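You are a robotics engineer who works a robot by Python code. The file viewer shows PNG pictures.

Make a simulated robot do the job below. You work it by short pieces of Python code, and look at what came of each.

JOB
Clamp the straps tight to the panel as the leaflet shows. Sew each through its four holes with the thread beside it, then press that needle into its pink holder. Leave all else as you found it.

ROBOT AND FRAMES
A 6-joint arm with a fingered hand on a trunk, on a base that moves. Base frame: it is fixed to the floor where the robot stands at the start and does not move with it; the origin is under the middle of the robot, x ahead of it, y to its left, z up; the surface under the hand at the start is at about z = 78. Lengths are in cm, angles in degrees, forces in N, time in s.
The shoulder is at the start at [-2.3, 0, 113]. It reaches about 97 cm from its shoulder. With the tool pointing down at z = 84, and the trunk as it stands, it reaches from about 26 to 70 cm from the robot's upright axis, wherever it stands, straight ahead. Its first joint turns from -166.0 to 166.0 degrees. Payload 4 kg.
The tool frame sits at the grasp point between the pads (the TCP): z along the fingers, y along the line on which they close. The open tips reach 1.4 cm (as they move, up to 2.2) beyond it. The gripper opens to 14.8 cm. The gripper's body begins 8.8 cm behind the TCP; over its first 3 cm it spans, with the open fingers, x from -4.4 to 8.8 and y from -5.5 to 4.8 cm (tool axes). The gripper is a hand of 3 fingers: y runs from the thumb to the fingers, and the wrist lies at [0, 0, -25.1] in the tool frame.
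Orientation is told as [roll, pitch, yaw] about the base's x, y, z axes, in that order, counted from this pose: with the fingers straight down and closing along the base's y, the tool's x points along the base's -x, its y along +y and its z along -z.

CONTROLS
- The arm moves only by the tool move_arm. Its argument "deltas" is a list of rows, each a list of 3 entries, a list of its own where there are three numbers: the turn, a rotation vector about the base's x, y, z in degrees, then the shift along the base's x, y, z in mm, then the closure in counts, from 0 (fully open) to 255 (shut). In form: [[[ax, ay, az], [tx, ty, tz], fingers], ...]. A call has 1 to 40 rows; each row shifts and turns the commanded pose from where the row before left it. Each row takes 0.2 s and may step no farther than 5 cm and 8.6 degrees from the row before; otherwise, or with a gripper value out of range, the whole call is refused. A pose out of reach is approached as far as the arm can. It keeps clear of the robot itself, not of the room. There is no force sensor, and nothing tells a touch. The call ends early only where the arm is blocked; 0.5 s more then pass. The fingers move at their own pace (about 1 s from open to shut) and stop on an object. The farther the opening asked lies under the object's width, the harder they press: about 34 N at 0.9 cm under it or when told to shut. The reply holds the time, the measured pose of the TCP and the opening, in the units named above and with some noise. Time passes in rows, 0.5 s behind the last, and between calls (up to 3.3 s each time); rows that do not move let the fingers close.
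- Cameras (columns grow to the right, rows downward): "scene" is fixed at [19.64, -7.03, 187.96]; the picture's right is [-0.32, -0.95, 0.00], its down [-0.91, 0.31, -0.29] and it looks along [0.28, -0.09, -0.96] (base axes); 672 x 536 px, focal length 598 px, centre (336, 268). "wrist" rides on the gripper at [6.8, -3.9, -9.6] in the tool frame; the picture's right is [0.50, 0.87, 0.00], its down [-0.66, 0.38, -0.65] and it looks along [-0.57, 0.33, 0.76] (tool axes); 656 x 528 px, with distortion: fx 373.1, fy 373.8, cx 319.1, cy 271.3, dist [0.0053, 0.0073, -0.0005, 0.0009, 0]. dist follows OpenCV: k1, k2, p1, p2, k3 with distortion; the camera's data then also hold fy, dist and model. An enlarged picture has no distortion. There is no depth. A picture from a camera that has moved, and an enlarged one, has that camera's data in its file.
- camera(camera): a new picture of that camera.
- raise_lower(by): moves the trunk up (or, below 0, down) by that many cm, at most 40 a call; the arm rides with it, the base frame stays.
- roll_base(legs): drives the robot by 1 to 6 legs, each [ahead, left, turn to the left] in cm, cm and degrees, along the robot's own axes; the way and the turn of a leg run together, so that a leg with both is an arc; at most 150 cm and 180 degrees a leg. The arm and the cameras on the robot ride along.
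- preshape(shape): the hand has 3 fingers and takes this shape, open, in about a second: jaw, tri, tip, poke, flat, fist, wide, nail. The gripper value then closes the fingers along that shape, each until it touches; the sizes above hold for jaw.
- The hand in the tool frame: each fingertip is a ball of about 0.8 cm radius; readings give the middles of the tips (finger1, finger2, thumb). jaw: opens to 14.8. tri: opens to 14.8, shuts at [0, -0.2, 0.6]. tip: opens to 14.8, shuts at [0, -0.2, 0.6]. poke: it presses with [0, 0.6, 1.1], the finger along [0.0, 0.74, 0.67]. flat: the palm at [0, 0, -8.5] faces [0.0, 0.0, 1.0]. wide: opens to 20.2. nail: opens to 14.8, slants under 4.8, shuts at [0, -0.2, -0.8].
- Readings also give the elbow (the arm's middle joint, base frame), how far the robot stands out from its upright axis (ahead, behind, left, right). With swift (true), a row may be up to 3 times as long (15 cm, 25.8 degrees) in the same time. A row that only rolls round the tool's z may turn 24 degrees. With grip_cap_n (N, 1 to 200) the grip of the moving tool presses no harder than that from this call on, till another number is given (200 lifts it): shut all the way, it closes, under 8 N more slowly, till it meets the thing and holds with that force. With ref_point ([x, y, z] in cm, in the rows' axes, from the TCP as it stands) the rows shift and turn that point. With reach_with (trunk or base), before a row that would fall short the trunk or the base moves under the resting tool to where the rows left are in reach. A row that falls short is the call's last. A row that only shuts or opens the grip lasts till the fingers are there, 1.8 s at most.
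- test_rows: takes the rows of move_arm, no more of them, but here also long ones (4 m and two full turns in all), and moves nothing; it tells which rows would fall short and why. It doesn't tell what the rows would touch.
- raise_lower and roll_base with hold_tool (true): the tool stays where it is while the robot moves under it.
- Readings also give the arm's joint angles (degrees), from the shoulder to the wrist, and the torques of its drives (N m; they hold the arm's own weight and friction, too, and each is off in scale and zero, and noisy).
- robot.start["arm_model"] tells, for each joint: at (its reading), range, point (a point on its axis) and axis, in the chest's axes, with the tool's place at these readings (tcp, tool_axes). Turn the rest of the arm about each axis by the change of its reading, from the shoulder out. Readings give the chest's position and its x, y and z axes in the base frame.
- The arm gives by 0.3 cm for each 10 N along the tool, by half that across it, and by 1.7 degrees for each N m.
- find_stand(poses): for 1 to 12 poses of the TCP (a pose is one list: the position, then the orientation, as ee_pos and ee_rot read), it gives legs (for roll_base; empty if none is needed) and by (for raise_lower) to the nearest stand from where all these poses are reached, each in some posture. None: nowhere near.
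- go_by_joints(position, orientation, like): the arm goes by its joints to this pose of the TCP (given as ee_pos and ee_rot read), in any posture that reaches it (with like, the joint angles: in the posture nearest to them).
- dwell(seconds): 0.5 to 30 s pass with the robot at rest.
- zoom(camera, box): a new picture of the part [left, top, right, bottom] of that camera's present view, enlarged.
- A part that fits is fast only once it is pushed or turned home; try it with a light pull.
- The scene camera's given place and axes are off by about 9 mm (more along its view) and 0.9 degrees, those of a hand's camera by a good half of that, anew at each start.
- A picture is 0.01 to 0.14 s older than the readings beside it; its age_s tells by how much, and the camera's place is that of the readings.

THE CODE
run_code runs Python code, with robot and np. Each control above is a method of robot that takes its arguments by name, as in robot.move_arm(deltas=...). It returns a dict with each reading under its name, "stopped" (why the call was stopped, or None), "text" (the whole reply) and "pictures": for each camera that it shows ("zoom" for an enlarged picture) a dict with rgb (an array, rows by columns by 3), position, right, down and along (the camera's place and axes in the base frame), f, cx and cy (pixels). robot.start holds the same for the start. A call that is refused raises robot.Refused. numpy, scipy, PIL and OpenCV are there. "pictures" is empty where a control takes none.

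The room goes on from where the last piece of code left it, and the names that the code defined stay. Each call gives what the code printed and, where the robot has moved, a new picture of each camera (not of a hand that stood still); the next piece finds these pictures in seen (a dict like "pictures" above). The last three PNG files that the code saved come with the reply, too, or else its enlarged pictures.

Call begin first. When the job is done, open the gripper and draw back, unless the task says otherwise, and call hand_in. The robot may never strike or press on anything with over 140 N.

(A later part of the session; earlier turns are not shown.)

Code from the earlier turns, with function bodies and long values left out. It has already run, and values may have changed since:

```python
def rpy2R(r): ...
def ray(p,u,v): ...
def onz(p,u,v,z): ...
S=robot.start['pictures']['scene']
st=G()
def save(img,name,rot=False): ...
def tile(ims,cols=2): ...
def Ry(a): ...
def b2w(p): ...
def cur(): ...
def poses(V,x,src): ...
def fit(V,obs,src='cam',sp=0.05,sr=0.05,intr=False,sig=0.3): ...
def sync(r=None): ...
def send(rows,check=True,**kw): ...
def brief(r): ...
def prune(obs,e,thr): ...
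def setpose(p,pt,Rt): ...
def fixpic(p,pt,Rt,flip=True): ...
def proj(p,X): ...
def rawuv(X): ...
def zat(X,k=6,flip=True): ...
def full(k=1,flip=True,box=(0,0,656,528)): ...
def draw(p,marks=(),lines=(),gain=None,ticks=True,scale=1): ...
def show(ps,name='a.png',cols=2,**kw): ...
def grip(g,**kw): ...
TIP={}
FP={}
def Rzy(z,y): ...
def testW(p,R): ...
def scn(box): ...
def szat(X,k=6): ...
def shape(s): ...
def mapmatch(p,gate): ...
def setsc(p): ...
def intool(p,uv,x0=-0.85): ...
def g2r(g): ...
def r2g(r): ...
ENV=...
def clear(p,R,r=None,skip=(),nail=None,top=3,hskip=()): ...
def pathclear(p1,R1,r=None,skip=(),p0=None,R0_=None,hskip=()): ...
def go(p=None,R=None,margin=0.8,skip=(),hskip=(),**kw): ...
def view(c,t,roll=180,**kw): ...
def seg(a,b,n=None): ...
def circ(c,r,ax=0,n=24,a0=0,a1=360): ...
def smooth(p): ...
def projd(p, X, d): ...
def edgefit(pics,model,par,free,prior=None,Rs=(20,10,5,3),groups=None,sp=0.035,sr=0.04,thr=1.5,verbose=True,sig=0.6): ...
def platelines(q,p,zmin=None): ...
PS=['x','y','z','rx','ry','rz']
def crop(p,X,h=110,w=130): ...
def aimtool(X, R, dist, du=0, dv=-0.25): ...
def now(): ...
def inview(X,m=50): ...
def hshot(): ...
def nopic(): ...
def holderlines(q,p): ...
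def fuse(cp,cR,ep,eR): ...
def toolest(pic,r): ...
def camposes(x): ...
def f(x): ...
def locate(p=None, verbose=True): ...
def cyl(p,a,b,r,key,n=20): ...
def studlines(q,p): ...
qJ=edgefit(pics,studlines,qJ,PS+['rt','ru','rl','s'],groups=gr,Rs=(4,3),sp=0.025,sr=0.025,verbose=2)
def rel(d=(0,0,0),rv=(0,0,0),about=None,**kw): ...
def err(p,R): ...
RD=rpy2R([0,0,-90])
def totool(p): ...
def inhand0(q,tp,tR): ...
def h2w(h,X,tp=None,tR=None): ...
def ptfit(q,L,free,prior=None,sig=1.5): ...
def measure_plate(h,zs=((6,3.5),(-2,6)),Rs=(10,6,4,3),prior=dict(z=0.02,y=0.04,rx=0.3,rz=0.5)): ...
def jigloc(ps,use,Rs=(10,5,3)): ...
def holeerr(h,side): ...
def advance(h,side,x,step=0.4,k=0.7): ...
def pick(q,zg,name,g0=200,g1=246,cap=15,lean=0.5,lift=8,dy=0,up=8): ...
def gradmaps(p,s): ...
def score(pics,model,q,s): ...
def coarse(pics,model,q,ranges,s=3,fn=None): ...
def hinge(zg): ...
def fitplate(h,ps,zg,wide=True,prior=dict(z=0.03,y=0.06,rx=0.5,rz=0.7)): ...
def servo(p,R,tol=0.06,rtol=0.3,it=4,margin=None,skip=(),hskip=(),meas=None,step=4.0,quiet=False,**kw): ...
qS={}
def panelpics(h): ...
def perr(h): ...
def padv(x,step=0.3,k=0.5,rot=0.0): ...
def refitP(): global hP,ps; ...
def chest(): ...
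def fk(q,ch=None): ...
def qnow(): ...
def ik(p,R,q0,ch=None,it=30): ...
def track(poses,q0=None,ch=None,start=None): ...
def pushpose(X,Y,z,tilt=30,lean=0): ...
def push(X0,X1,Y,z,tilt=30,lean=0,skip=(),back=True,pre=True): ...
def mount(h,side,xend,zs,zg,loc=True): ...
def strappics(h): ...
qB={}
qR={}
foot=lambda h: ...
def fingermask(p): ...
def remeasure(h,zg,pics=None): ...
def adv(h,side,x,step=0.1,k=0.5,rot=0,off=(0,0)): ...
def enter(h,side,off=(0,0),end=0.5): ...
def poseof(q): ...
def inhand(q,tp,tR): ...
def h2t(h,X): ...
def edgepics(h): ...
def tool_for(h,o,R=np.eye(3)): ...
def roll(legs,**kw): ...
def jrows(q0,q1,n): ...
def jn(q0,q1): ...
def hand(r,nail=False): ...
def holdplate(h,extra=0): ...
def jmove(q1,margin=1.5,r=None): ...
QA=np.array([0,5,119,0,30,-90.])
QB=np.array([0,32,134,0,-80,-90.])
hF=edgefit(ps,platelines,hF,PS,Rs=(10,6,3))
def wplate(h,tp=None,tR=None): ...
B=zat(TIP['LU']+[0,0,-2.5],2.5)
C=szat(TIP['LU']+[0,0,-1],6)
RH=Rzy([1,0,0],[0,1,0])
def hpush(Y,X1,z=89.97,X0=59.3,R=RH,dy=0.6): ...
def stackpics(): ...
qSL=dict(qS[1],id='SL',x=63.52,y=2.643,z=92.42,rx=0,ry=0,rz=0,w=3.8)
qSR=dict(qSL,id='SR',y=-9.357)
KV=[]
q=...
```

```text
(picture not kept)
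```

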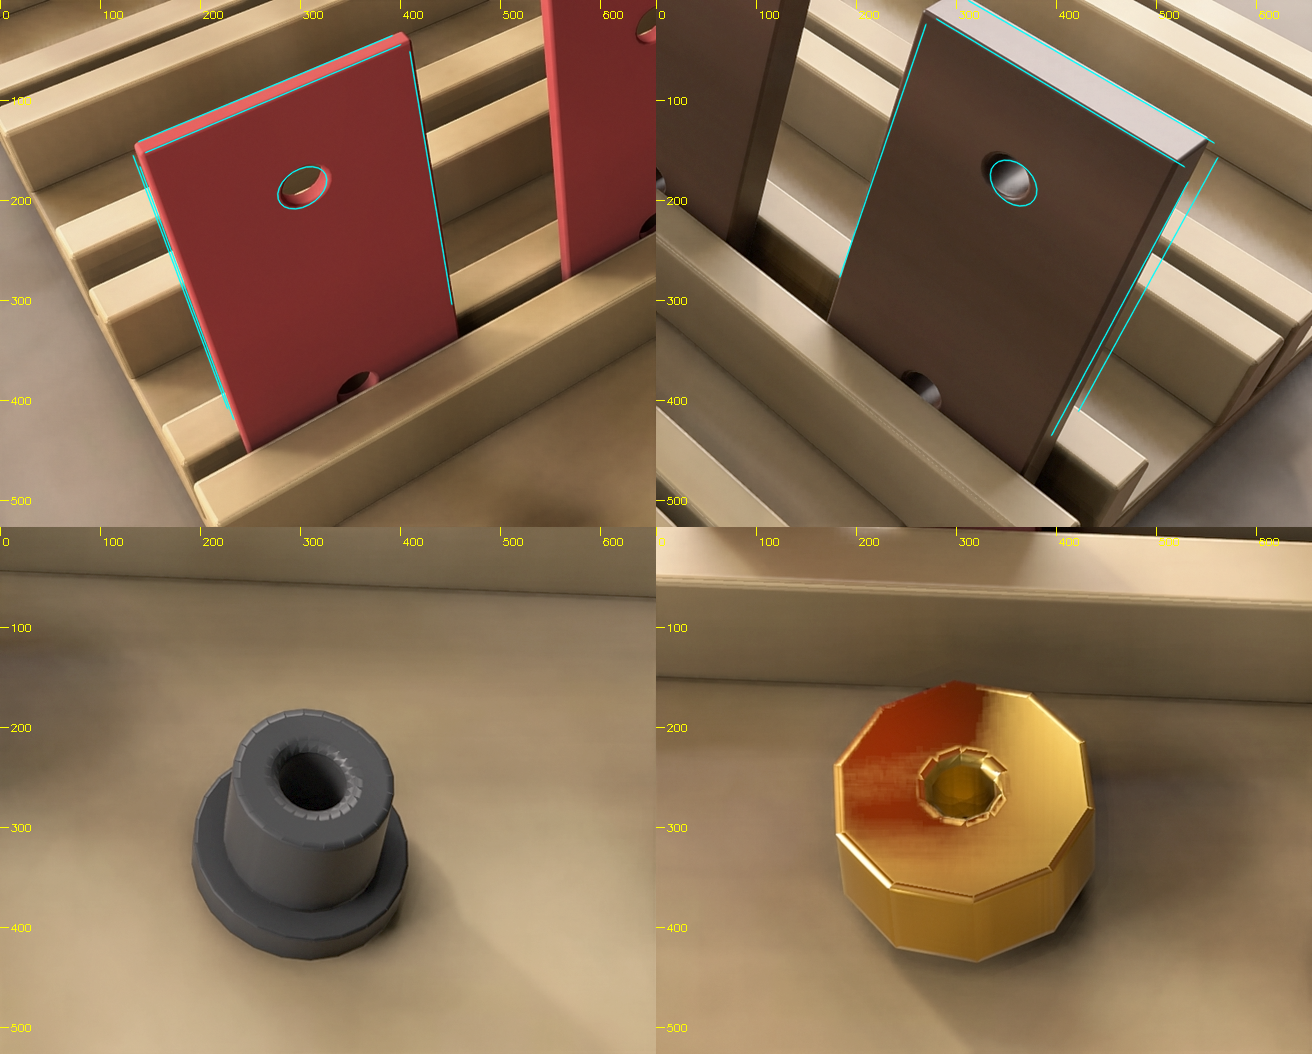

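```python
nopic()
for q in list(qR.values())+list(qB.values()): q.update(w=4.0,top=1.8,bot=-6.8,z=85.57,rs=0.365,rx=0,rz=0)
for q in qR.values(): q.update(t=0.29,x=45.14,ry=0)
for q in qB.values(): q.update(t=0.78,x=50.15,ry=0)
qR[0]['y']=40.19;qR[1]['y']=33.91;qB[0]['y']=27.59;qB[1]['y']=21.27
for k in('R1','R2','B1','B2'): del ENV[k]
for n,q in(('R0',qR[0]),('R1',qR[1]),('B0',qB[0]),('B1',qB[1])): ENV[n]=([q['x'],q['y']-2,79],[q['x']+q['t'],q['y']+2,87.37])
ENV['rails']=([44.2,18.1,78],[64.6,43.1,80.6])
for k,rr in(('C1',1.0),('C2',1.0),('N1',1.3),('N2',1.3)): ENV[k]=(np.r_[FP[k][:2]-rr,78.8],np.r_[FP[k][:2]+rr,80.45])
def hingepose(o,R,t,zh,al,yb=1.62,back=0.0):
    Rt=R@Ry(-al)@RD; return o+R@[t/2+back,0,zh]-Rt@[0,yb,0.58],Rt
for al in(20,30,40):
    for zh in(0,-1,-2):
        p,Rt=hingepose(*poseof(qR[0]),0.29,zh,al); a=clear(p,Rt,3.45,skip=('R0',),top=2)
        p,Rt=hingepose(*poseof(qB[0]),0.78,zh,al); b=clear(p,Rt,3.45,skip=('B0','R0','R1'),top=2)
        p,Rt=hingepose(TIP['RU']+[1.2,0,0],np.eye(3),0.29,zh,al); c=clear(p,Rt,3.1,top=2,hskip=('tip',))
        print(al,zh,a,b,c,ik(p,Rt,[20,30,100,30,30,-40])[0].round(0))
```

```text
20 0 [(-0.09, 'R1', 'f22'), (2.59, 'C1', 'thtip')] [(-0.07, 'B1', 'f22'), (2.44, 'rails', 'thtip')] [(0.23, 'SR', 'f12'), (0.63, 'PJ', 'f12')] [ 17.  41.  83.  14.  31. -26.]
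20 -1 [(-0.41, 'R1', 'f21'), (1.59, 'C1', 'thtip')] [(-0.42, 'B1', 'f21'), (1.44, 'rails', 'thtip')] [(0.23, 'SR', 'f12'), (0.63, 'PJ', 'f12')] [ 17.  42.  83.  14.  30. -26.]
20 -2 [(-0.6, 'R1', 'f21'), (0.59, 'C1', 'thtip')] [(-0.76, 'B1', 'f21'), (0.44, 'rails', 'thtip')] [(0.23, 'SR', 'f12'), (0.63, 'PJ', 'f12')] [ 17.  43.  83.  15.  29. -27.]
30 0 [(0.02, 'R1', 'f22'), (1.78, 'C1', 'thtip')] [(-0.05, 'B1', 'f22'), (1.64, 'rails', 'thtip')] [(0.27, 'SR', 'f12'), (0.7, 'PJ', 'f12')] [ 18.  38.  93.  38.  16. -50.]
30 -1 [(-0.09, 'R1', 'f21'), (0.78, 'C1', 'thtip')] [(-0.26, 'B1', 'f21'), (0.64, 'rails', 'thtip')] [(0.27, 'SR', 'f12'), (0.7, 'PJ', 'f12')] [ 18.  39.  93.  40.  15. -52.]
30 -2 [(-0.22, 'C1', 'thtip'), (-0.09, 'R1', 'f21')] [(-0.36, 'rails', 'thtip'), (-0.29, 'B1', 'f21')] [(0.27, 'SR', 'f12'), (0.7, 'PJ', 'f12')] [ 18.  40.  93.  43.  15. -55.]
40 0 [(0.15, 'R1', 'f22'), (1.06, 'C1', 'thtip')] [(0.07, 'B1', 'f22'), (0.91, 'rails', 'thtip')] [(0.31, 'SR', 'f12'), (0.75, 'PJ', 'f12')] [  19.   38.  101.  108.   13. -120.]
40 -1 [(0.06, 'C1', 'thtip'), (0.15, 'R1', 'f22')] [(-0.09, 'rails', 'thtip'), (0.07, 'B1', 'f22')] [(0.31, 'SR', 'f12'), (0.75, 'PJ', 'f12')] [  19.   39.  101.  112.   14. -124.]
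40 -2 [(-0.94, 'C1', 'thtip'), (0.15, 'R1', 'f22')] [(-1.09, 'rails', 'thtip'), (0.07, 'B1', 'f22')] [(0.31, 'SR', 'f12'), (0.75, 'PJ', 'f12')] [  19.   40.  100.  116.   14. -128.]
at 1072 s; pictures: z.png
```

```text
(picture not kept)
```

```python
nopic()
def hinge_down(q,zh,al,name,r0=3.55):
    o,R=poseof(q); p,Rt=hingepose(o,R,q['t'],zh,al,yb=1.62)
    p0,R0_=cur(); go([p0[0],p0[1],max(p0[2],97)],g=r2g(r0),quiet=True); go(p+[0,0,12],Rt,quiet=True); go(p+[0,0,5],quiet=True)
    servo(p+[0,0,3.2-zh*0],Rt,tol=0.08,it=4,step=1.5); servo(p,Rt,tol=0.08,it=3,step=0.7)
    print('tips in plate frame',((st.tp+st.tips@st.tR.T-o)@R).round(2).tolist())
    return p,Rt
q=qR[0]; hinge_down(q,-0.8,28,'R0')
B=zat(poseof(q)[0]+[0,0,-1.5],2.2); save(draw(B,lines=platelines(q,B),marks=list(st.tp+st.tips@st.tR.T)),'a.png')
```

```text
servo 4 at [43.53 40.16 87.82] err [ 0.05  0.03 -0.1 ] [ 0.02  0.11 -0.13] w 5.42
servo 3 at [43.6  40.19 84.44] err [-0.02 -0.    0.08] [ 0.05  0.16 -0.2 ] w 5.42
tips in plate frame [[0.33, 3.25, -0.82], [0.34, -3.1, -0.87], [-4.4, 0.04, -3.3]]
at 1093 s; pictures: scene, wrist, z.png, a.png
```

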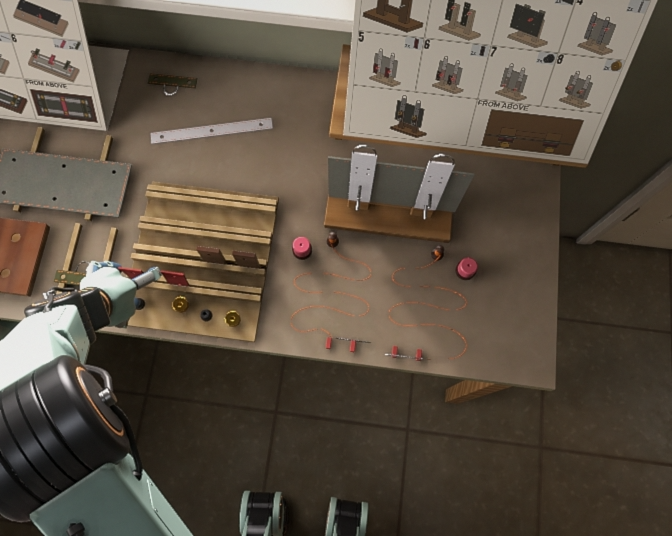

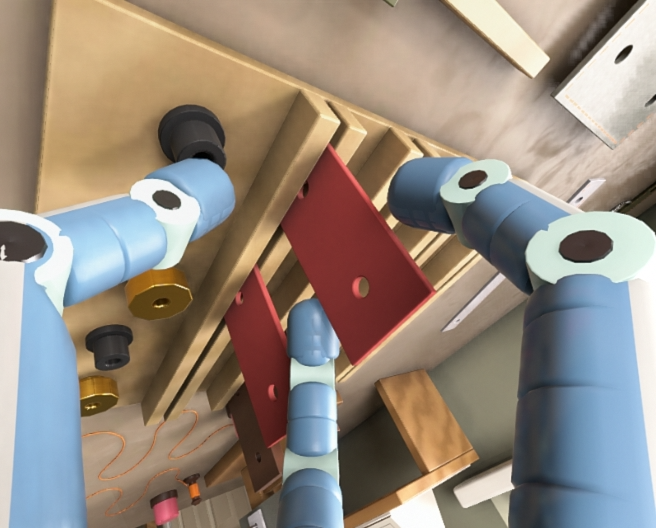

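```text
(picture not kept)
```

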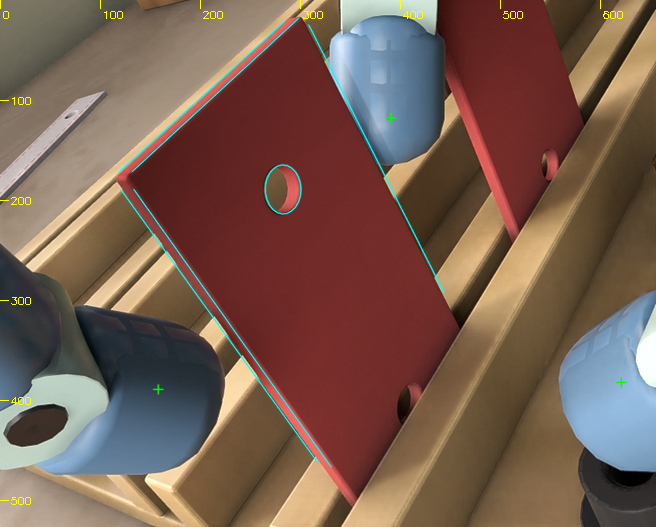

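```python
nopic()
rel([0.08,0,0.03]); o,R=poseof(q)
grip(185,grip_cap_n=7); robot.dwell(seconds=1); now(); print(st.last['grip_width'],((st.tp+st.tips@st.tR.T-o)@R).round(2).tolist())
hR=inhand(q,st.tp,st.tR)
def padpics(h): return [fingermask(totool(zat(h2w(h,[0,0,-2.3]),2.1)))]
def padfit(h,Rs=(20,10,5,3)):
    ps=padpics(h); h=edgefit(ps,platelines,h,PS,Rs=Rs,prior=dict(z=0.3,y=0.3,x=0.3)); o,R=poseof(h)
    print('tips in plate',((st.tips@RD.T-o)@R).round(2).tolist(),'w',st.last['grip_width']); return h,ps
rel([0,0,2.6],step=0.5); now(); hR,ps=padfit(hR)
robot.dwell(seconds=4); now(); hR,ps=padfit(hR)
save(draw(ps[0],lines=platelines(hR,ps[0]),gain=1.3),'a.png')
```

```text
4.0 [[-0.07, 2.58, -0.98], [0.01, -2.63, -1.0], [-3.79, 0.01, -2.97]]
x=1.797(0.015) y=-0.089(0.015) z=0.180(0.022) rx=0.348(0.096) ry=-1.272(0.135) rz=0.991(0.162) | n [218] med [0.7]
tips in plate [[0.02, 2.47, -0.9], [-0.03, -2.53, -0.87], [-3.82, 0.14, -2.77]] w 3.92
x=1.816(0.016) y=-0.085(0.015) z=0.216(0.023) rx=-0.102(0.096) ry=-1.118(0.138) rz=0.329(0.169) | n [220] med [0.7]
tips in plate [[-0.0, 2.48, -0.92], [0.0, -2.43, -0.96], [-3.81, 0.12, -2.82]] w 3.94
at 1107 s; pictures: scene, wrist, z.png, a.png
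```

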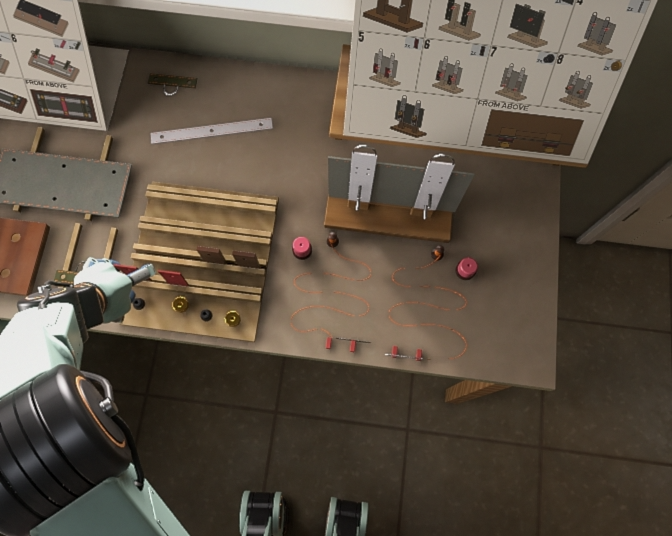

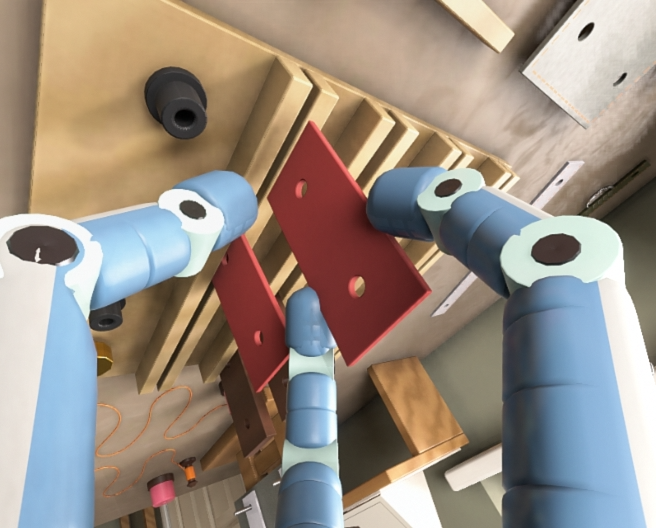

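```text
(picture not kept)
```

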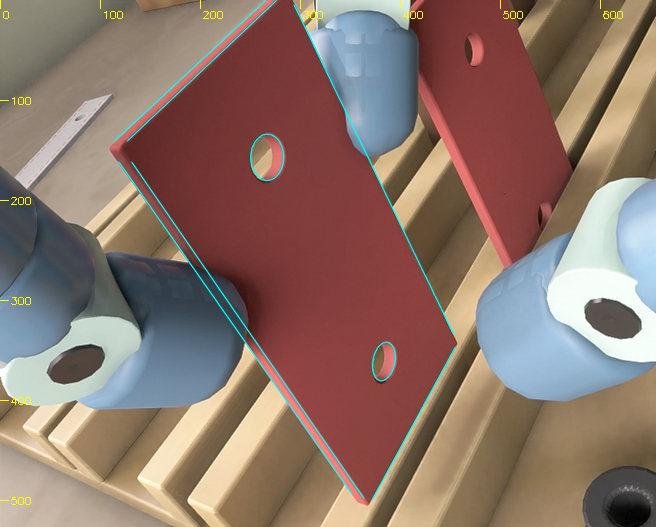

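```python
nopic()
def carry_pad(h,side,name):
    del ENV[name]; holdplate(h)
    p0,R0_=cur(); go([p0[0],p0[1],99],step=2,margin=0.0,quiet=True) if False else rel([0,0,99-p0[2]],step=2)
    p,R=tool_for(h,TIP[side+'U']+[-2.0,0,0]); track([([51,p[1],99],R),(p,R),(p+[3.5,0,0],R)])
    go([51,p[1],99],R,step=3,margin=2); go(p+[-2,0,1],step=2); now()
    h,ps=padfit(h); p,R=tool_for(h,TIP[side+'U']+[-2.0,0,0]); servo(p,R,tol=0.1,margin=0.5,step=1.5,it=3)
    h,ps=padfit(h,(8,4,3)); print(holeerr(h,side)); return h,ps
hR,ps=carry_pad(hR,'R','R0')
B=zat(TIP['RU']+[-0.5,0,-2.5],2.1); C=szat(TIP['RU']+[-1,0,-1],6); qq=wplate(hR)
save(tile([draw(p,lines=platelines(qq,p)+studlines(qJ,p),gain=1.2) for p in(B,C)]),'a.png')
```

```text
q [ 22.  21. 110.  35.  19. -50.] min|j6| 10  limit margin 26  minJ2 15 err 0.00
  q [ 19.  36.  98.  36.  16. -49.] min|j6| 16  limit margin 40  minJ2 25 err 0.00
  q [ 18.  40.  89.  28.  20. -39.] min|j6| 18  limit margin 53  minJ2 38 err 0.00
t 1116.7 W [50.79 -9.76 99.02] [ 27.1   0.4 -90.2] w 3.95 J [22, 21, 110, 36, 20, -51]
t 1118.2 W [55.44 -9.29 92.4 ] [ 27.1   0.2 -90.3] w 3.94 J [20, 33, 102, 40, 16, -53]
x=1.801(0.014) y=-0.008(0.014) z=0.233(0.019) rx=-0.170(0.085) ry=-1.231(0.123) rz=-0.732(0.173) | n [221] med [0.6]
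tips in plate [[0.06, 2.51, -0.84], [0.07, -2.51, -0.97], [-3.8, -0.03, -2.82]] w 3.93
servo 3 at [57.58 -9.49 91.42] err [0.01 0.12 0.02] [-0.04  0.1  -0.22] w 3.96
x=1.793(0.014) y=0.013(0.014) z=0.263(0.020) rx=-0.819(0.088) ry=-1.063(0.125) rz=-0.448(0.180) | n [217] med [0.6]
tips in plate [[0.2, 2.55, -0.92], [0.01, -2.48, -0.86], [-3.77, 0.0, -2.85]] w 3.96
(array([-2.032, -0.094,  0.004]), array([-2.037, -0.147,  0.004]))
at 1125 s; pictures: scene, wrist, z.png, a.png
```

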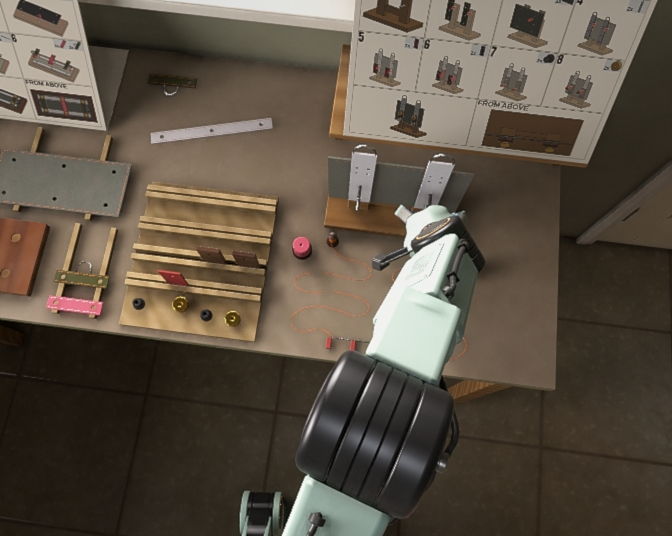

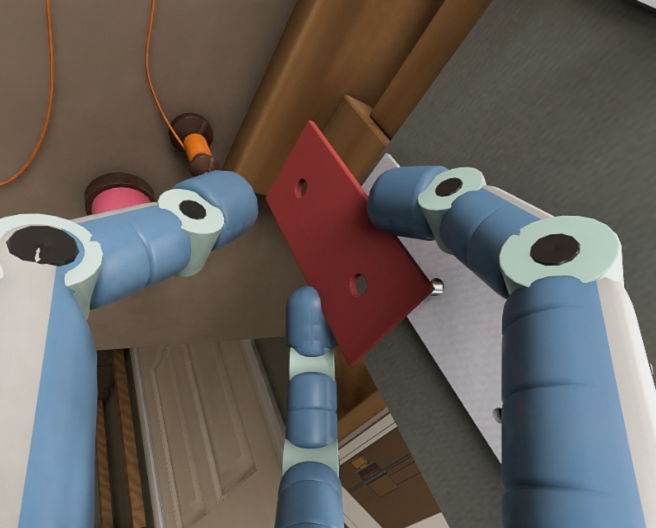

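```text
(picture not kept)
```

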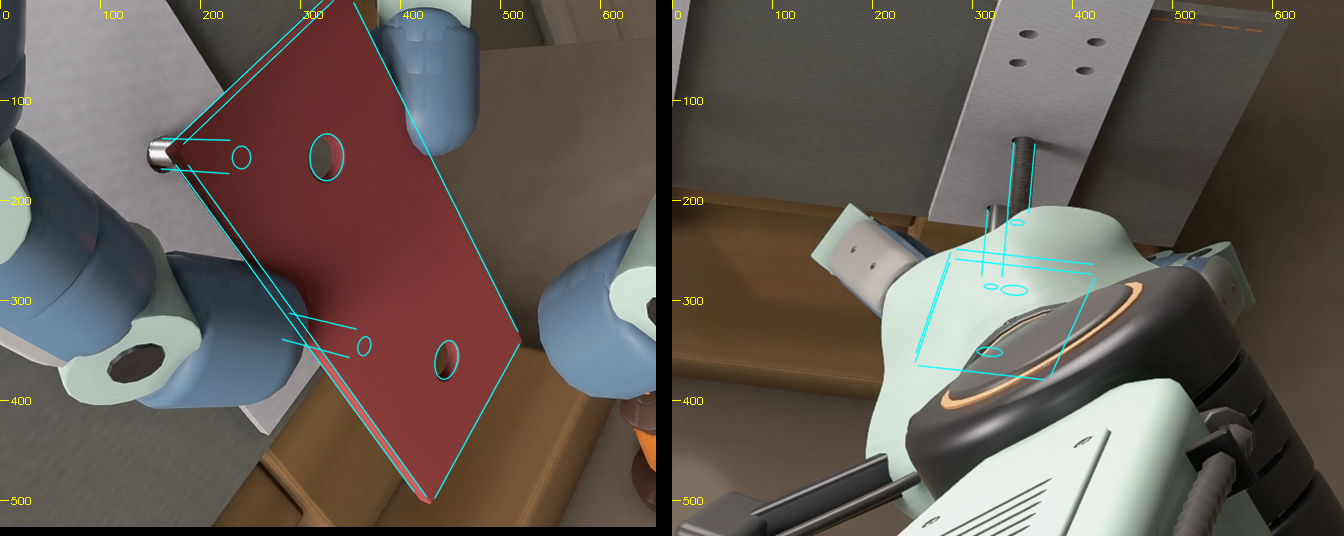

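```python
nopic()
enter(hR,'R'); qq=wplate(hR)
B=zat(TIP['RU']+[0,0,-2.5],2.1); save(draw(B,lines=platelines(qq,B)+studlines(qJ,B),gain=1.2),'a.png')
```

```text
holes [-0.7  -0.08  0.  ] [-0.73 -0.13  0.  ]
holes [-0.51  0.14 -0.1 ] [-0.54  0.09 -0.1 ]
holes [-0.48 -0.06 -0.1 ] [-0.46 -0.06 -0.1 ]
holes [-0.39 -0.09  0.07] [-0.39 -0.09  0.07]
holes [-0.46 -0.04 -0.06] [-0.45 -0.05 -0.06]
holes [-0.14  0.06  0.12] [-0.13  0.05  0.12]
holes [ 0.23 -0.03 -0.03] [ 0.23 -0.03 -0.03]
holes [ 0.39 -0.07 -0.06] [ 0.4  -0.07 -0.06]
at 1141 s; pictures: scene, wrist, z.png, a.png
```

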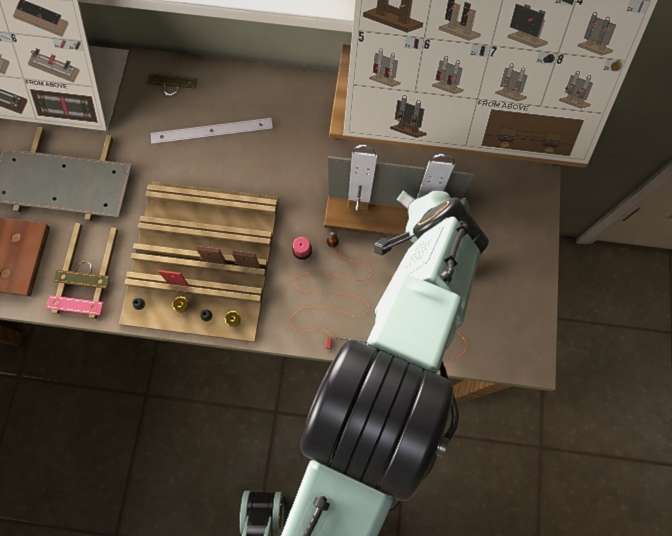

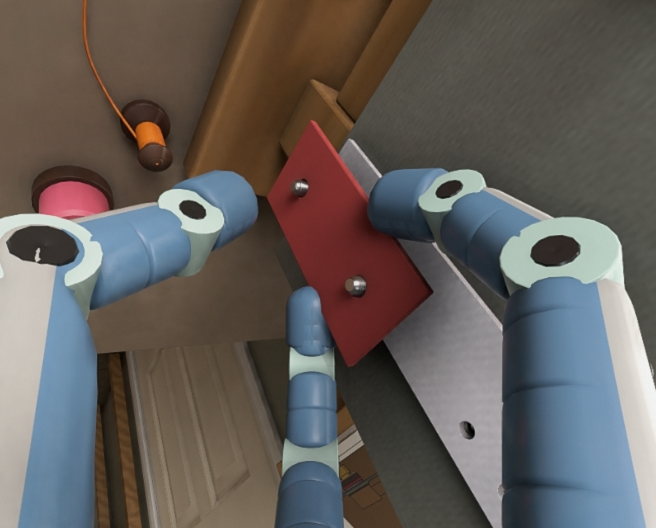

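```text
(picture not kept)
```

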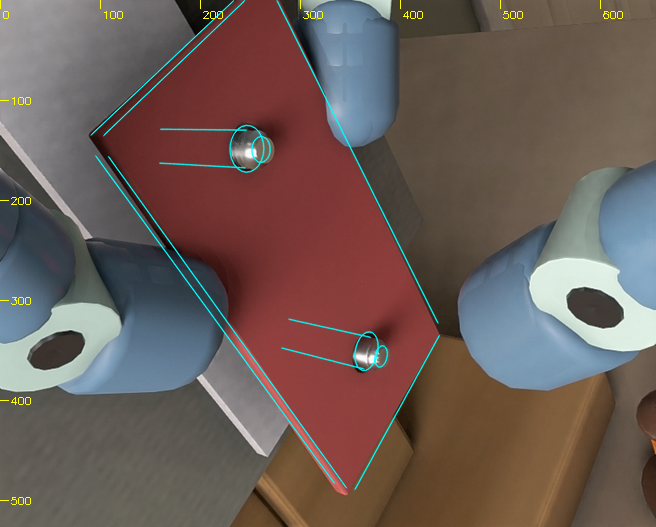

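```python
nopic()
def finish_pad(h,side,xs,Xface):
    for x in xs: adv(h,side,x,step=0.15,k=0.4)
    grip(r2g(3.5)); st.held=None; rel([-4.5,0,0.5],step=1); grip(244)
    Y=TIP[side+'U'][1]; p,R=pushpose(Xface+0.2,Y,90.1,26); print(clear(p,R,top=6)[:6])
    push(60.0,Xface+0.3,Y,90.1,26,pre=False); rel([-2,0,5])
finish_pad(hR,'R',(1.0,1.55),63.22)
A=zat([63.2,-9.36,90],2.5)
def hinge_pick(q,zh,al,name,r0=3.55,g1=185,back=0.1):
    o,R=poseof(q); p,Rt=hingepose(o,R,q['t'],zh,al,yb=1.62,back=back)
    p0,R0_=cur(); go([min(p0[0],54),p0[1],max(p0[2],97)],g=r2g(r0),quiet=True); go(p+[0,0,12],Rt,quiet=True); go(p+[0,0,6],quiet=True)
    servo(p+[0,0,2.6-zh],Rt,tol=0.08,it=4,step=1.5); servo(p,Rt,tol=0.08,it=3,step=0.7)
    print('tips in plate frame',((st.tp+st.tips@st.tR.T-o)@R).round(2).tolist())
    grip(g1,grip_cap_n=7); robot.dwell(seconds=1); now(); print(st.last['grip_width'],((st.tp+st.tips@st.tR.T-o)@R).round(2).tolist())
    h=inhand(q,st.tp,st.tR); print({k:round(h[k],2) for k in 'xyz'}); rel([0,0,2.6],step=0.5); now(); return padfit(h)
hR,ps=hinge_pick(qR[1],-1.1,26,'R1',back=0.15)
save(tile([draw(A,gain=1.2),draw(ps[0],lines=platelines(hR,ps[0]),gain=1.3)]),'a.png')
```

```text
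holes [ 1.04 -0.03  0.06] [ 1.05 -0.03  0.06]
holes [ 1.52 -0.01 -0.04] [ 1.53 -0.02 -0.04]
[(-0.43, 'SR', 'f12'), (0.37, 'GR', 'f12'), (0.37, 'PJ', 'f12'), (0.57, 'studRU', 'f12'), (0.72, 'studRL', 'thtip'), (0.9, 'postR', 'f12')]
servo 1 at [58.48 -9.35 90.46] err [-0.01 -0.   -0.07] [-0.03 -0.23  0.25] w 0.52
pushed to [63.4  -9.46 90.03] [[0.97, 0.43, 0.6], [-0.99, 0.45, 0.65], [0.0, -1.08, 0.58]]
servo 4 at [43.7  33.89 87.93] err [0.03 0.02 0.05] [-0.05  0.2   0.27] w 5.35
servo 3 at [43.73 33.84 84.22] err [-0.    0.07  0.06] [ 0.01 -0.33 -0.22] w 5.35
tips in plate frame [[0.42, 2.97, -1.1], [0.5, -3.12, -1.05], [-4.32, -0.11, -3.49]]
4.07 [[-0.02, 2.57, -1.24], [0.26, -2.69, -1.29], [-3.67, 0.03, -3.15]]
{'x': np.float64(1.86), 'y': np.float64(0.06), 'z': np.float64(0.62)}
x=1.463(0.026) y=0.265(0.024) z=0.752(0.034) rx=-0.179(0.159) ry=-2.521(0.209) rz=0.441(0.245) | n [92] med [0.6]
tips in plate [[0.5, 2.11, -1.26], [0.44, -2.61, -1.23], [-3.39, -0.13, -2.95]] w 3.94
at 1185 s; pictures: scene, wrist, z.png, a.png
```

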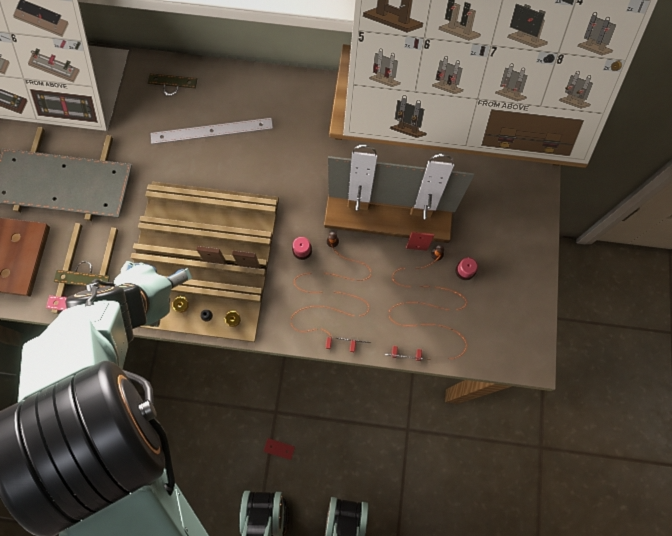

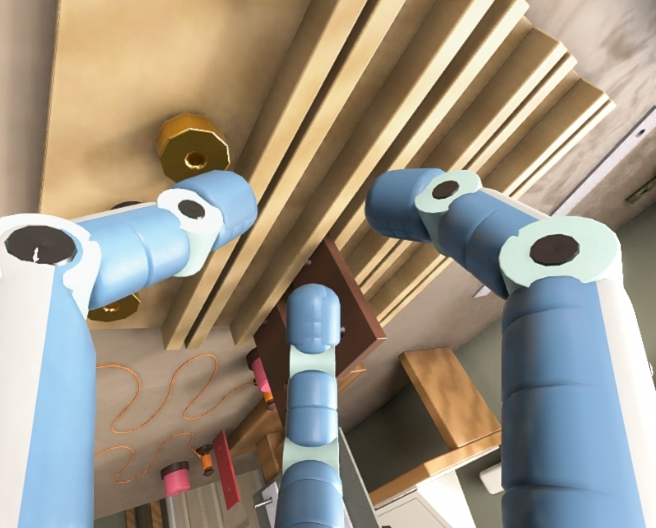

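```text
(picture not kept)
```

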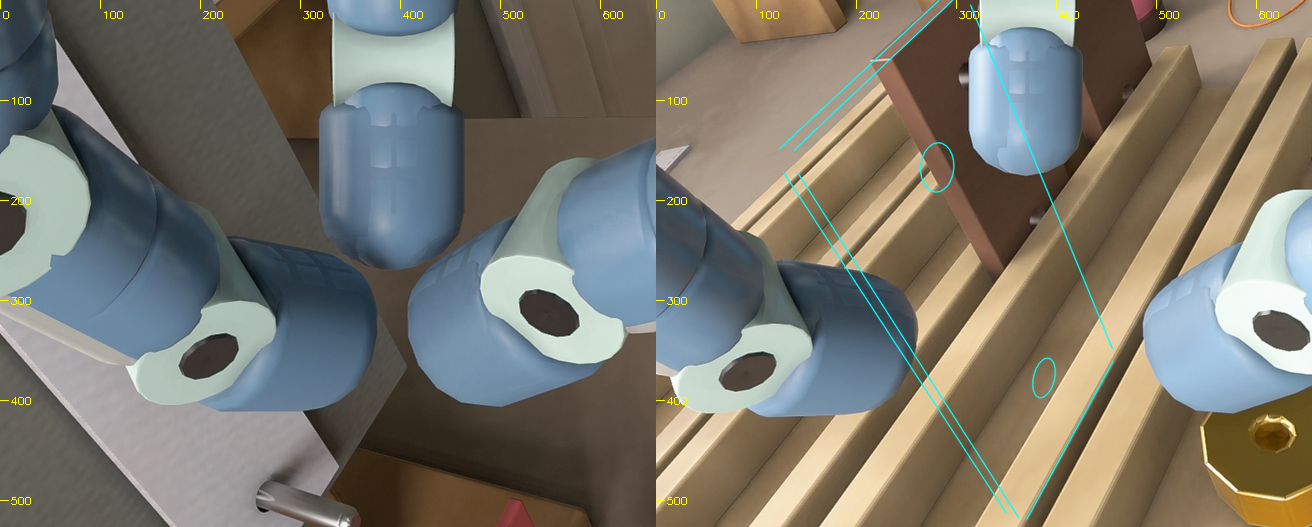

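```python
rel([0,0,10],step=2); del ENV['R1']
FLR=b2w(onz(S,279,449,0.3)); o,d=ray(scn([0,0,672,536]),279,449); FLR=o+d*(0.3-o[2])/d[2]; print(FLR)
show([szat([58.5,-9.5,81],6),szat(FLR,6)],gain=1.5)
```

```text
[17.516 17.312  0.3  ]
at 1191 s; pictures: scene, wrist, a.png
```

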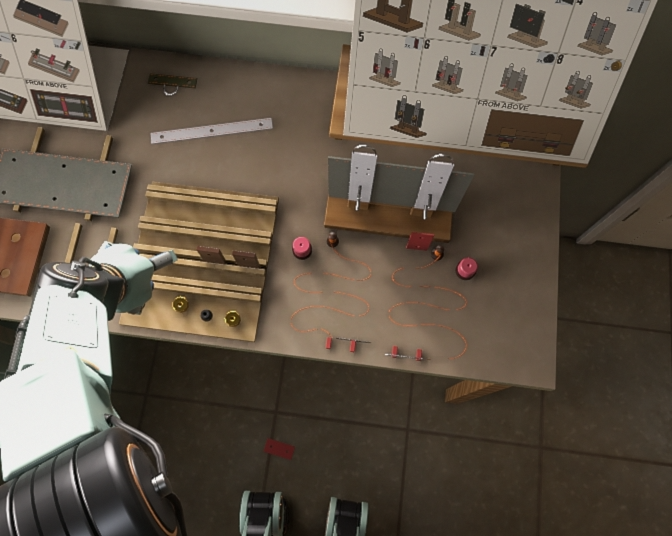

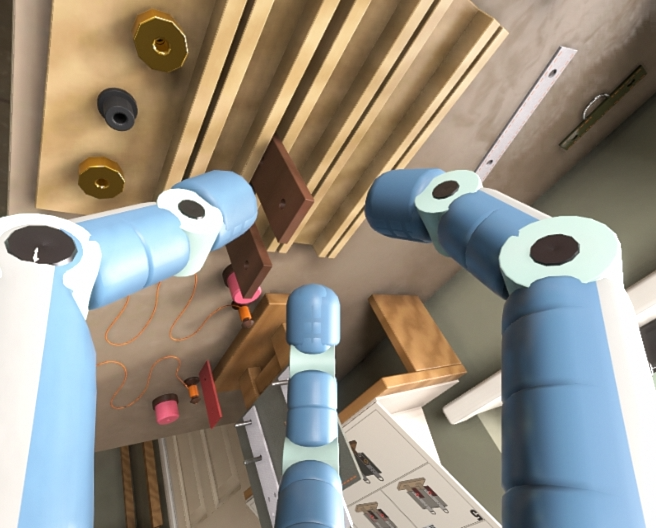

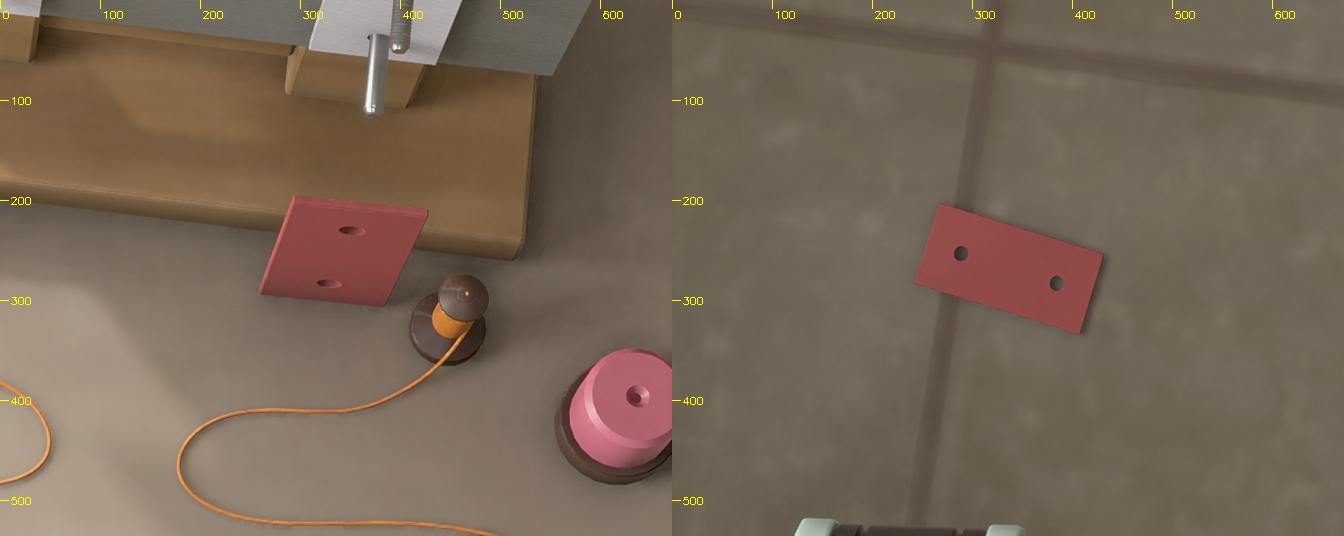

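```python
nopic()
ENV['padT']=([57.6,-11.8,78],[59,-7.2,86.8])
go([44,20,103],rpy2R([0,0,-50]),g=0)
TV=[]
for c,t in [([46,3,101],[58.3,-9.5,82]),([41,-12,101],[58.3,-9.5,82])]:
    view(c,t,margin=2); TV.append(zat([58.3,-9.5,82.3],3.6))
TV.append(szat([58.3,-9.5,82],6))
q=dict(qR[0],id='T',x=58.3,y=-9.5,z=84.8); q.pop('zlo')
q=coarse(TV[:2],platelines,q,dict(x=np.arange(-.8,.81,.1),y=np.arange(-.8,.81,.1),rz=[-6,-3,0,3,6]),4)
qT=edgefit(TV[:2],platelines,q,PS,groups=[0,1],Rs=(12,8,5,3),prior=dict(z=0.05))
save(tile([draw(p,lines=platelines(qT,p),gain=1.2) for p in TV[:2]]),'a.png')
```

```text
t 1196.1 W [ 43.43  19.86 102.93] [  0.2   0.2 -50.1] w 14.73 J [-15, 19, 99, -2, 54, -22]
t 1198.2 W [51.54 -2.97 91.45] [  1.   -1.3 -75.2] w 14.73 J [11, 36, 90, 1, 45, -24]
t 1201.2 W [ 48.6  -11.12  91.43] [  1.   -1.3 -21.7] w 14.73 J [20, 36, 92, 5, 44, -90]
x=58.522(0.031) y=-9.375(0.029) z=84.600(0.027) rx=-0.005(0.059) ry=0.079(0.059) rz=1.484(0.103) | n [243, 203] med [0.5, 0.5]
at 1202 s; pictures: scene, wrist, z.png, a.png
```

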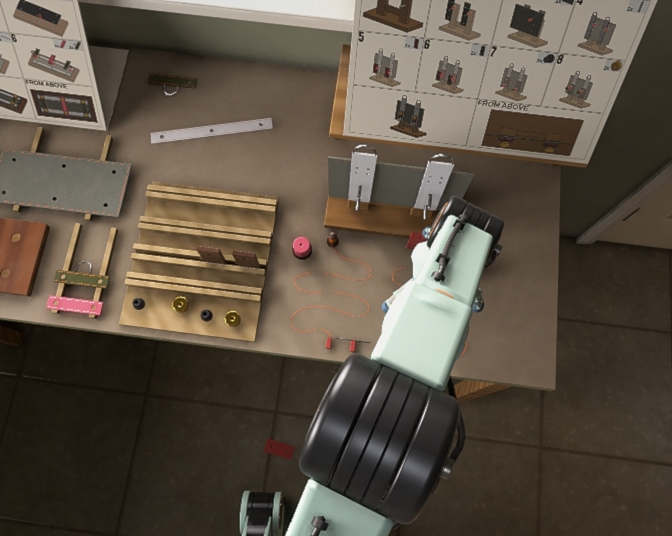

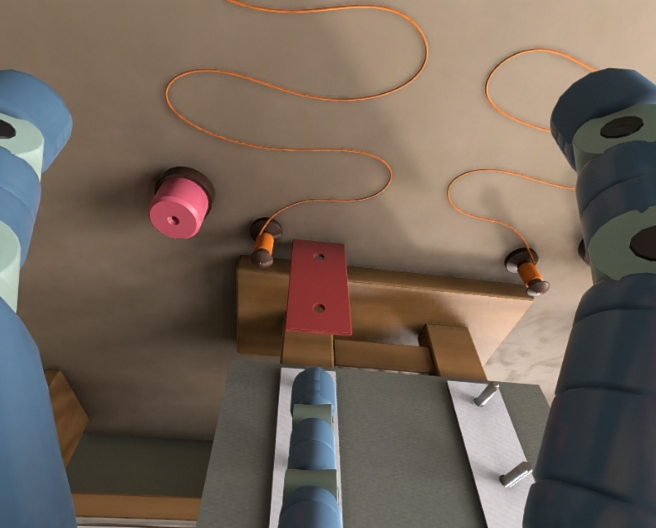

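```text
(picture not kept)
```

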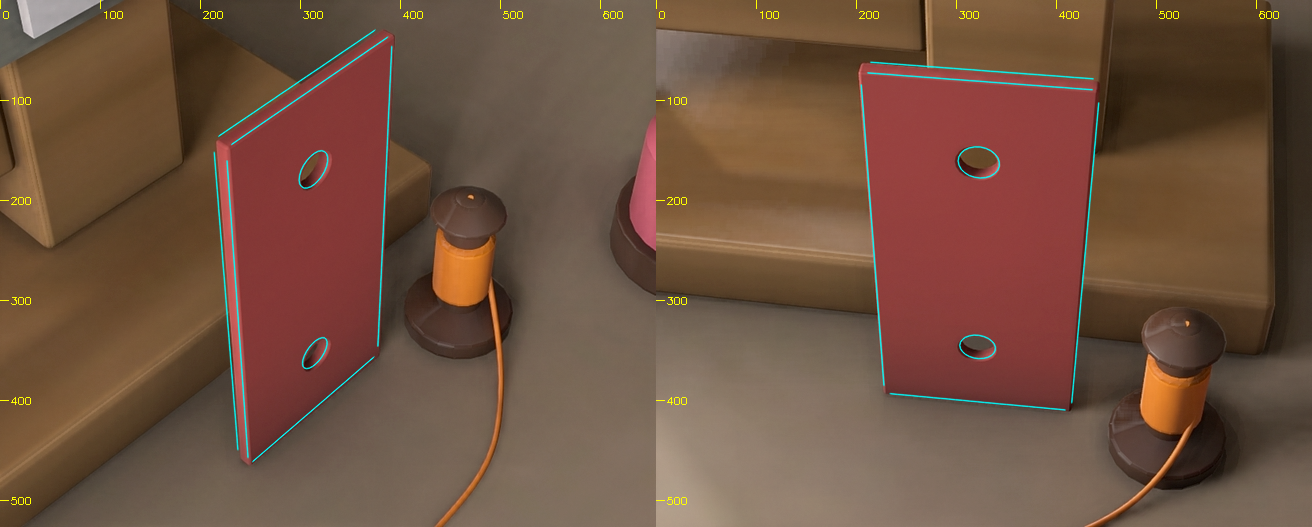

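```python
nopic()
o,R=poseof(qT); RG=R@Ry(-5)@RD
for zg in(0.4,0.0): print(clear(o+R@[0.145,0,zg]-RG@[0,-0.3,0.58],RG,2.0,skip=('padT',)))
PG=o+R@[0.145,0,0.3]-RG@[0,-0.32,0.58]
go([52,-9.4,97],RG,g=r2g(2.1)); go(PG+[-1.5,0,6],margin=0.5); servo(PG+[0,0,2.8],RG,tol=0.1,it=3,step=1,margin=0.2); servo(PG,RG,tol=0.09,it=2,step=0.6)
print(((st.tp+st.tips@st.tR.T-o)@R).round(2).tolist())
B=zat(o+[0,0,-1],3); save(draw(B,lines=platelines(dict(qT,id='t2'),B),gain=1.2),'a.png')
```

```text
[(-0.12, 'SR', 'wrist'), (0.95, 'GR', 'palm'), (0.95, 'PJ', 'palm')]
[(-0.11, 'SR', 'wrist'), (0.95, 'GR', 'palm'), (0.95, 'PJ', 'palm')]
t 1207.8 W [51.7  -9.62 96.92] [  5.1   0.1 -88.8] w 3.11 J [19, 32, 88, 5, 48, -21]
t 1208.8 W [57.04 -9.39 91.43] [  4.9   0.3 -88.6] w 2.52 J [17, 44, 75, 5, 50, -19]
Traceback (most recent call last):
  File "code98", line 6, in <module>
    go([52,-9.4,97],RG,g=r2g(2.1)); go(PG+[-1.5,0,6],margin=0.5); servo(PG+[0,0,2.8],RG,tol=0.1,it=3,step=1,margin=0.2); servo(PG,RG,tol=0.09,it=2,step=0.6)
                                                                  ~~~~~^^^^^^^^^^^^^^^^^^^^^^^^^^^^^^^^^^^^^^^^^^^^^^^^
  File "code54", line 9, in servo
    if c[0]<margin: raise RuntimeError('clearance %s'%(c,))
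                    ^^^^^^^^^^^^^^^^^^^^^^^^^^^^^^^^^^^^^^^
RuntimeError: clearance (0.13, 'SR', 'palm')
at 1210 s; pictures: scene, wrist, z.png
```

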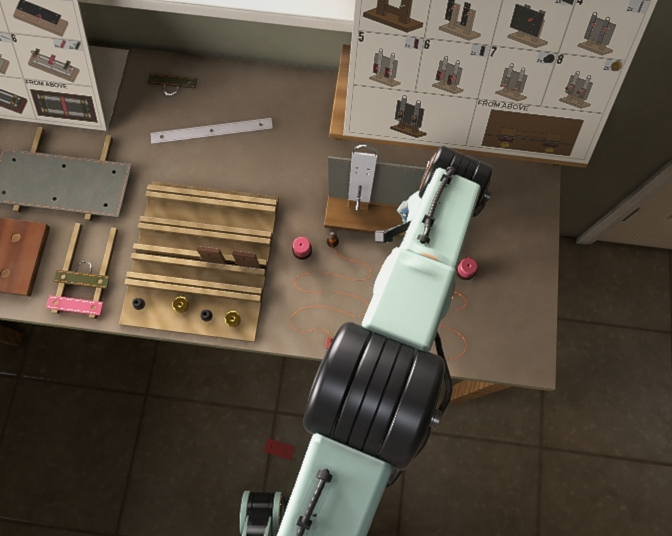

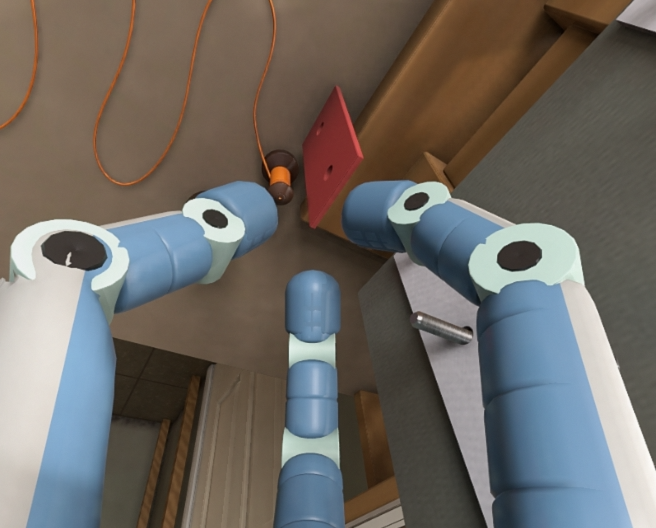

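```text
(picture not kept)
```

```python
nopic()
ENV['SR']=([63.45,-11.3,85.9],[63.85,-7.4,106.6]); ENV['SL']=([63.45,0.7,85.9],[63.85,4.6,106.6])
RG=R@Ry(-8)@RD; PG=o+R@[0.145,0,0.3]-RG@[0,-0.32,0.58]; print(clear(PG,RG,2.0,skip=('padT',)))
servo(PG+[-0.1,0,2.8],RG,tol=0.1,it=3,step=1,margin=0.2); servo(PG,RG,tol=0.09,it=2,step=0.6)
print(((st.tp+st.tips@st.tR.T-o)@R).round(2).tolist())
B=zat(o+[0,0,-1],3); save(draw(B,lines=platelines(dict(qT,id='t2'),B),gain=1.2),'a.png')
```

```text
[(1.13, 'SR', 'palm'), (1.41, 'studRL', 'f22'), (1.48, 'GR', 'palm')]
servo 3 at [58.77 -9.52 88.43] err [ 0.04  0.16 -0.11] [-0.06  0.11  0.17] w 2.56
servo 2 at [58.8  -9.37 85.52] err [ 0.1   0.01 -0.  ] [0.43 0.1  0.16] w 2.56
[[1.38, 1.71, 0.47], [1.39, -1.84, 0.5], [-1.69, -0.05, -0.07]]
at 1223 s; pictures: scene, wrist, z.png, a.png
```

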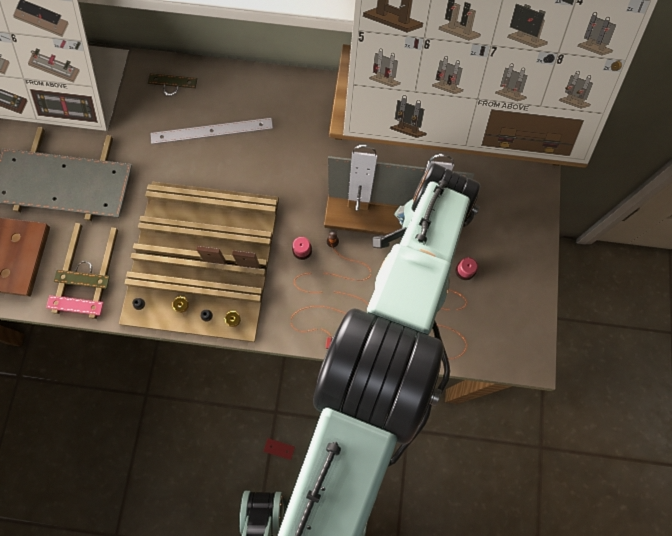

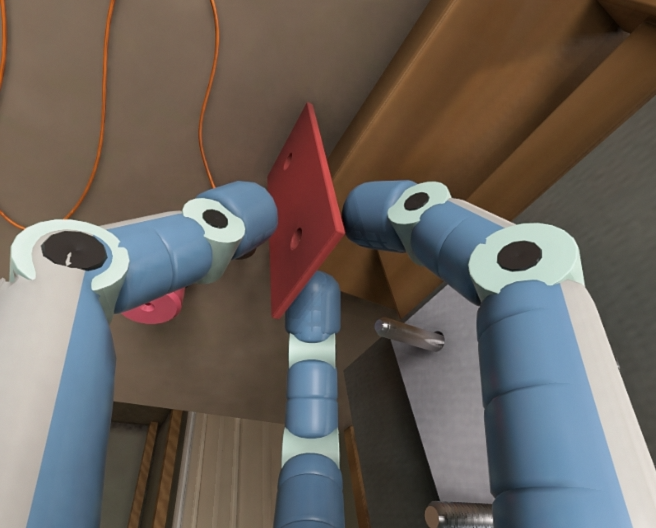

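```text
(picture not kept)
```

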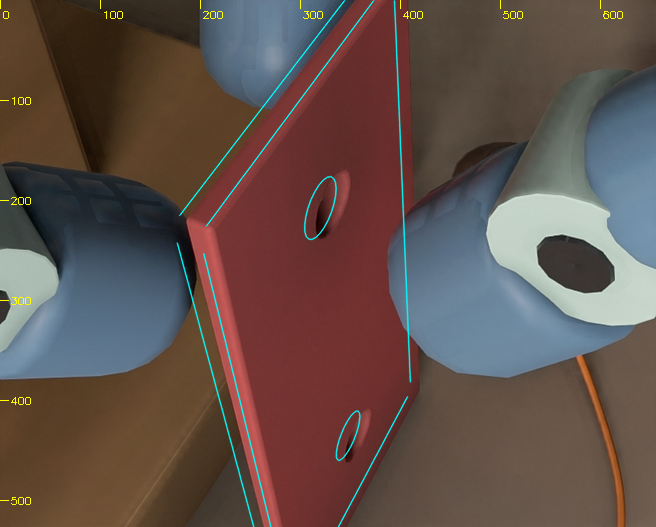

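```python
nopic()
grip(255,grip_cap_n=10); now(); print(st.last['grip_width'],st.tips.tolist()); hR=inhand(qT,st.tp,st.tR)
rel([-1.0,0,1.5],step=0.5); rel([-3,0,1.5],step=1); now(); print(st.last['grip_width'],st.tips.tolist())
hR=dict(qT,id='hp',x=-0.35,y=0,z=-0.8,rx=0,ry=-3,rz=0); ps=[fingermask(totool(zat(h2w(hR,[0,0,-1.5]),3)))]
hR=coarse(ps,platelines,hR,dict(x=np.arange(-.3,.31,.06),ry=np.arange(-6,9,1),rz=[-6,-3,0,3,6],z=[-.3,0,.3]),3,hinge(0)); hR=edgefit(ps,platelines,hR,PS,prior=dict(z=0.2,y=0.2),Rs=(10,6,4,3))
save(draw(ps[0],lines=platelines(hR,ps[0]),gain=1.2),'a.png')
```

```text
0.11 [[0.66, 0.47, 0.55], [-0.68, 0.53, 0.48], [0.06, -0.87, 0.56]]
0.1 [[0.6, 0.36, 0.58], [-0.53, 0.34, 0.61], [0.06, -0.87, 0.56]]
x=-0.403(0.013) y=-0.039(0.023) z=-0.791(0.041) rx=-2.077(0.112) ry=-2.798(0.048) rz=-1.061(0.096) | n [161] med [0.3]
at 1231 s; pictures: scene, wrist, z.png, a.png
```

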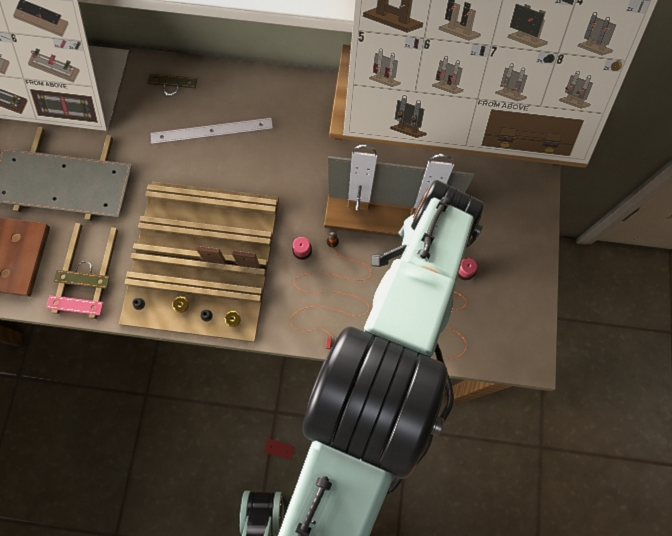

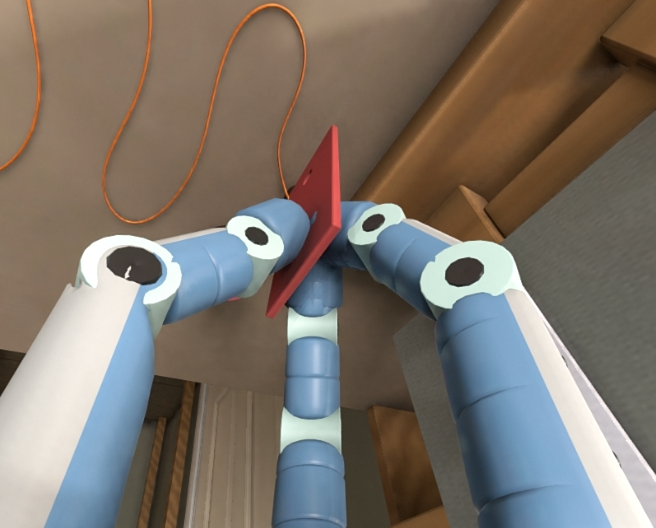

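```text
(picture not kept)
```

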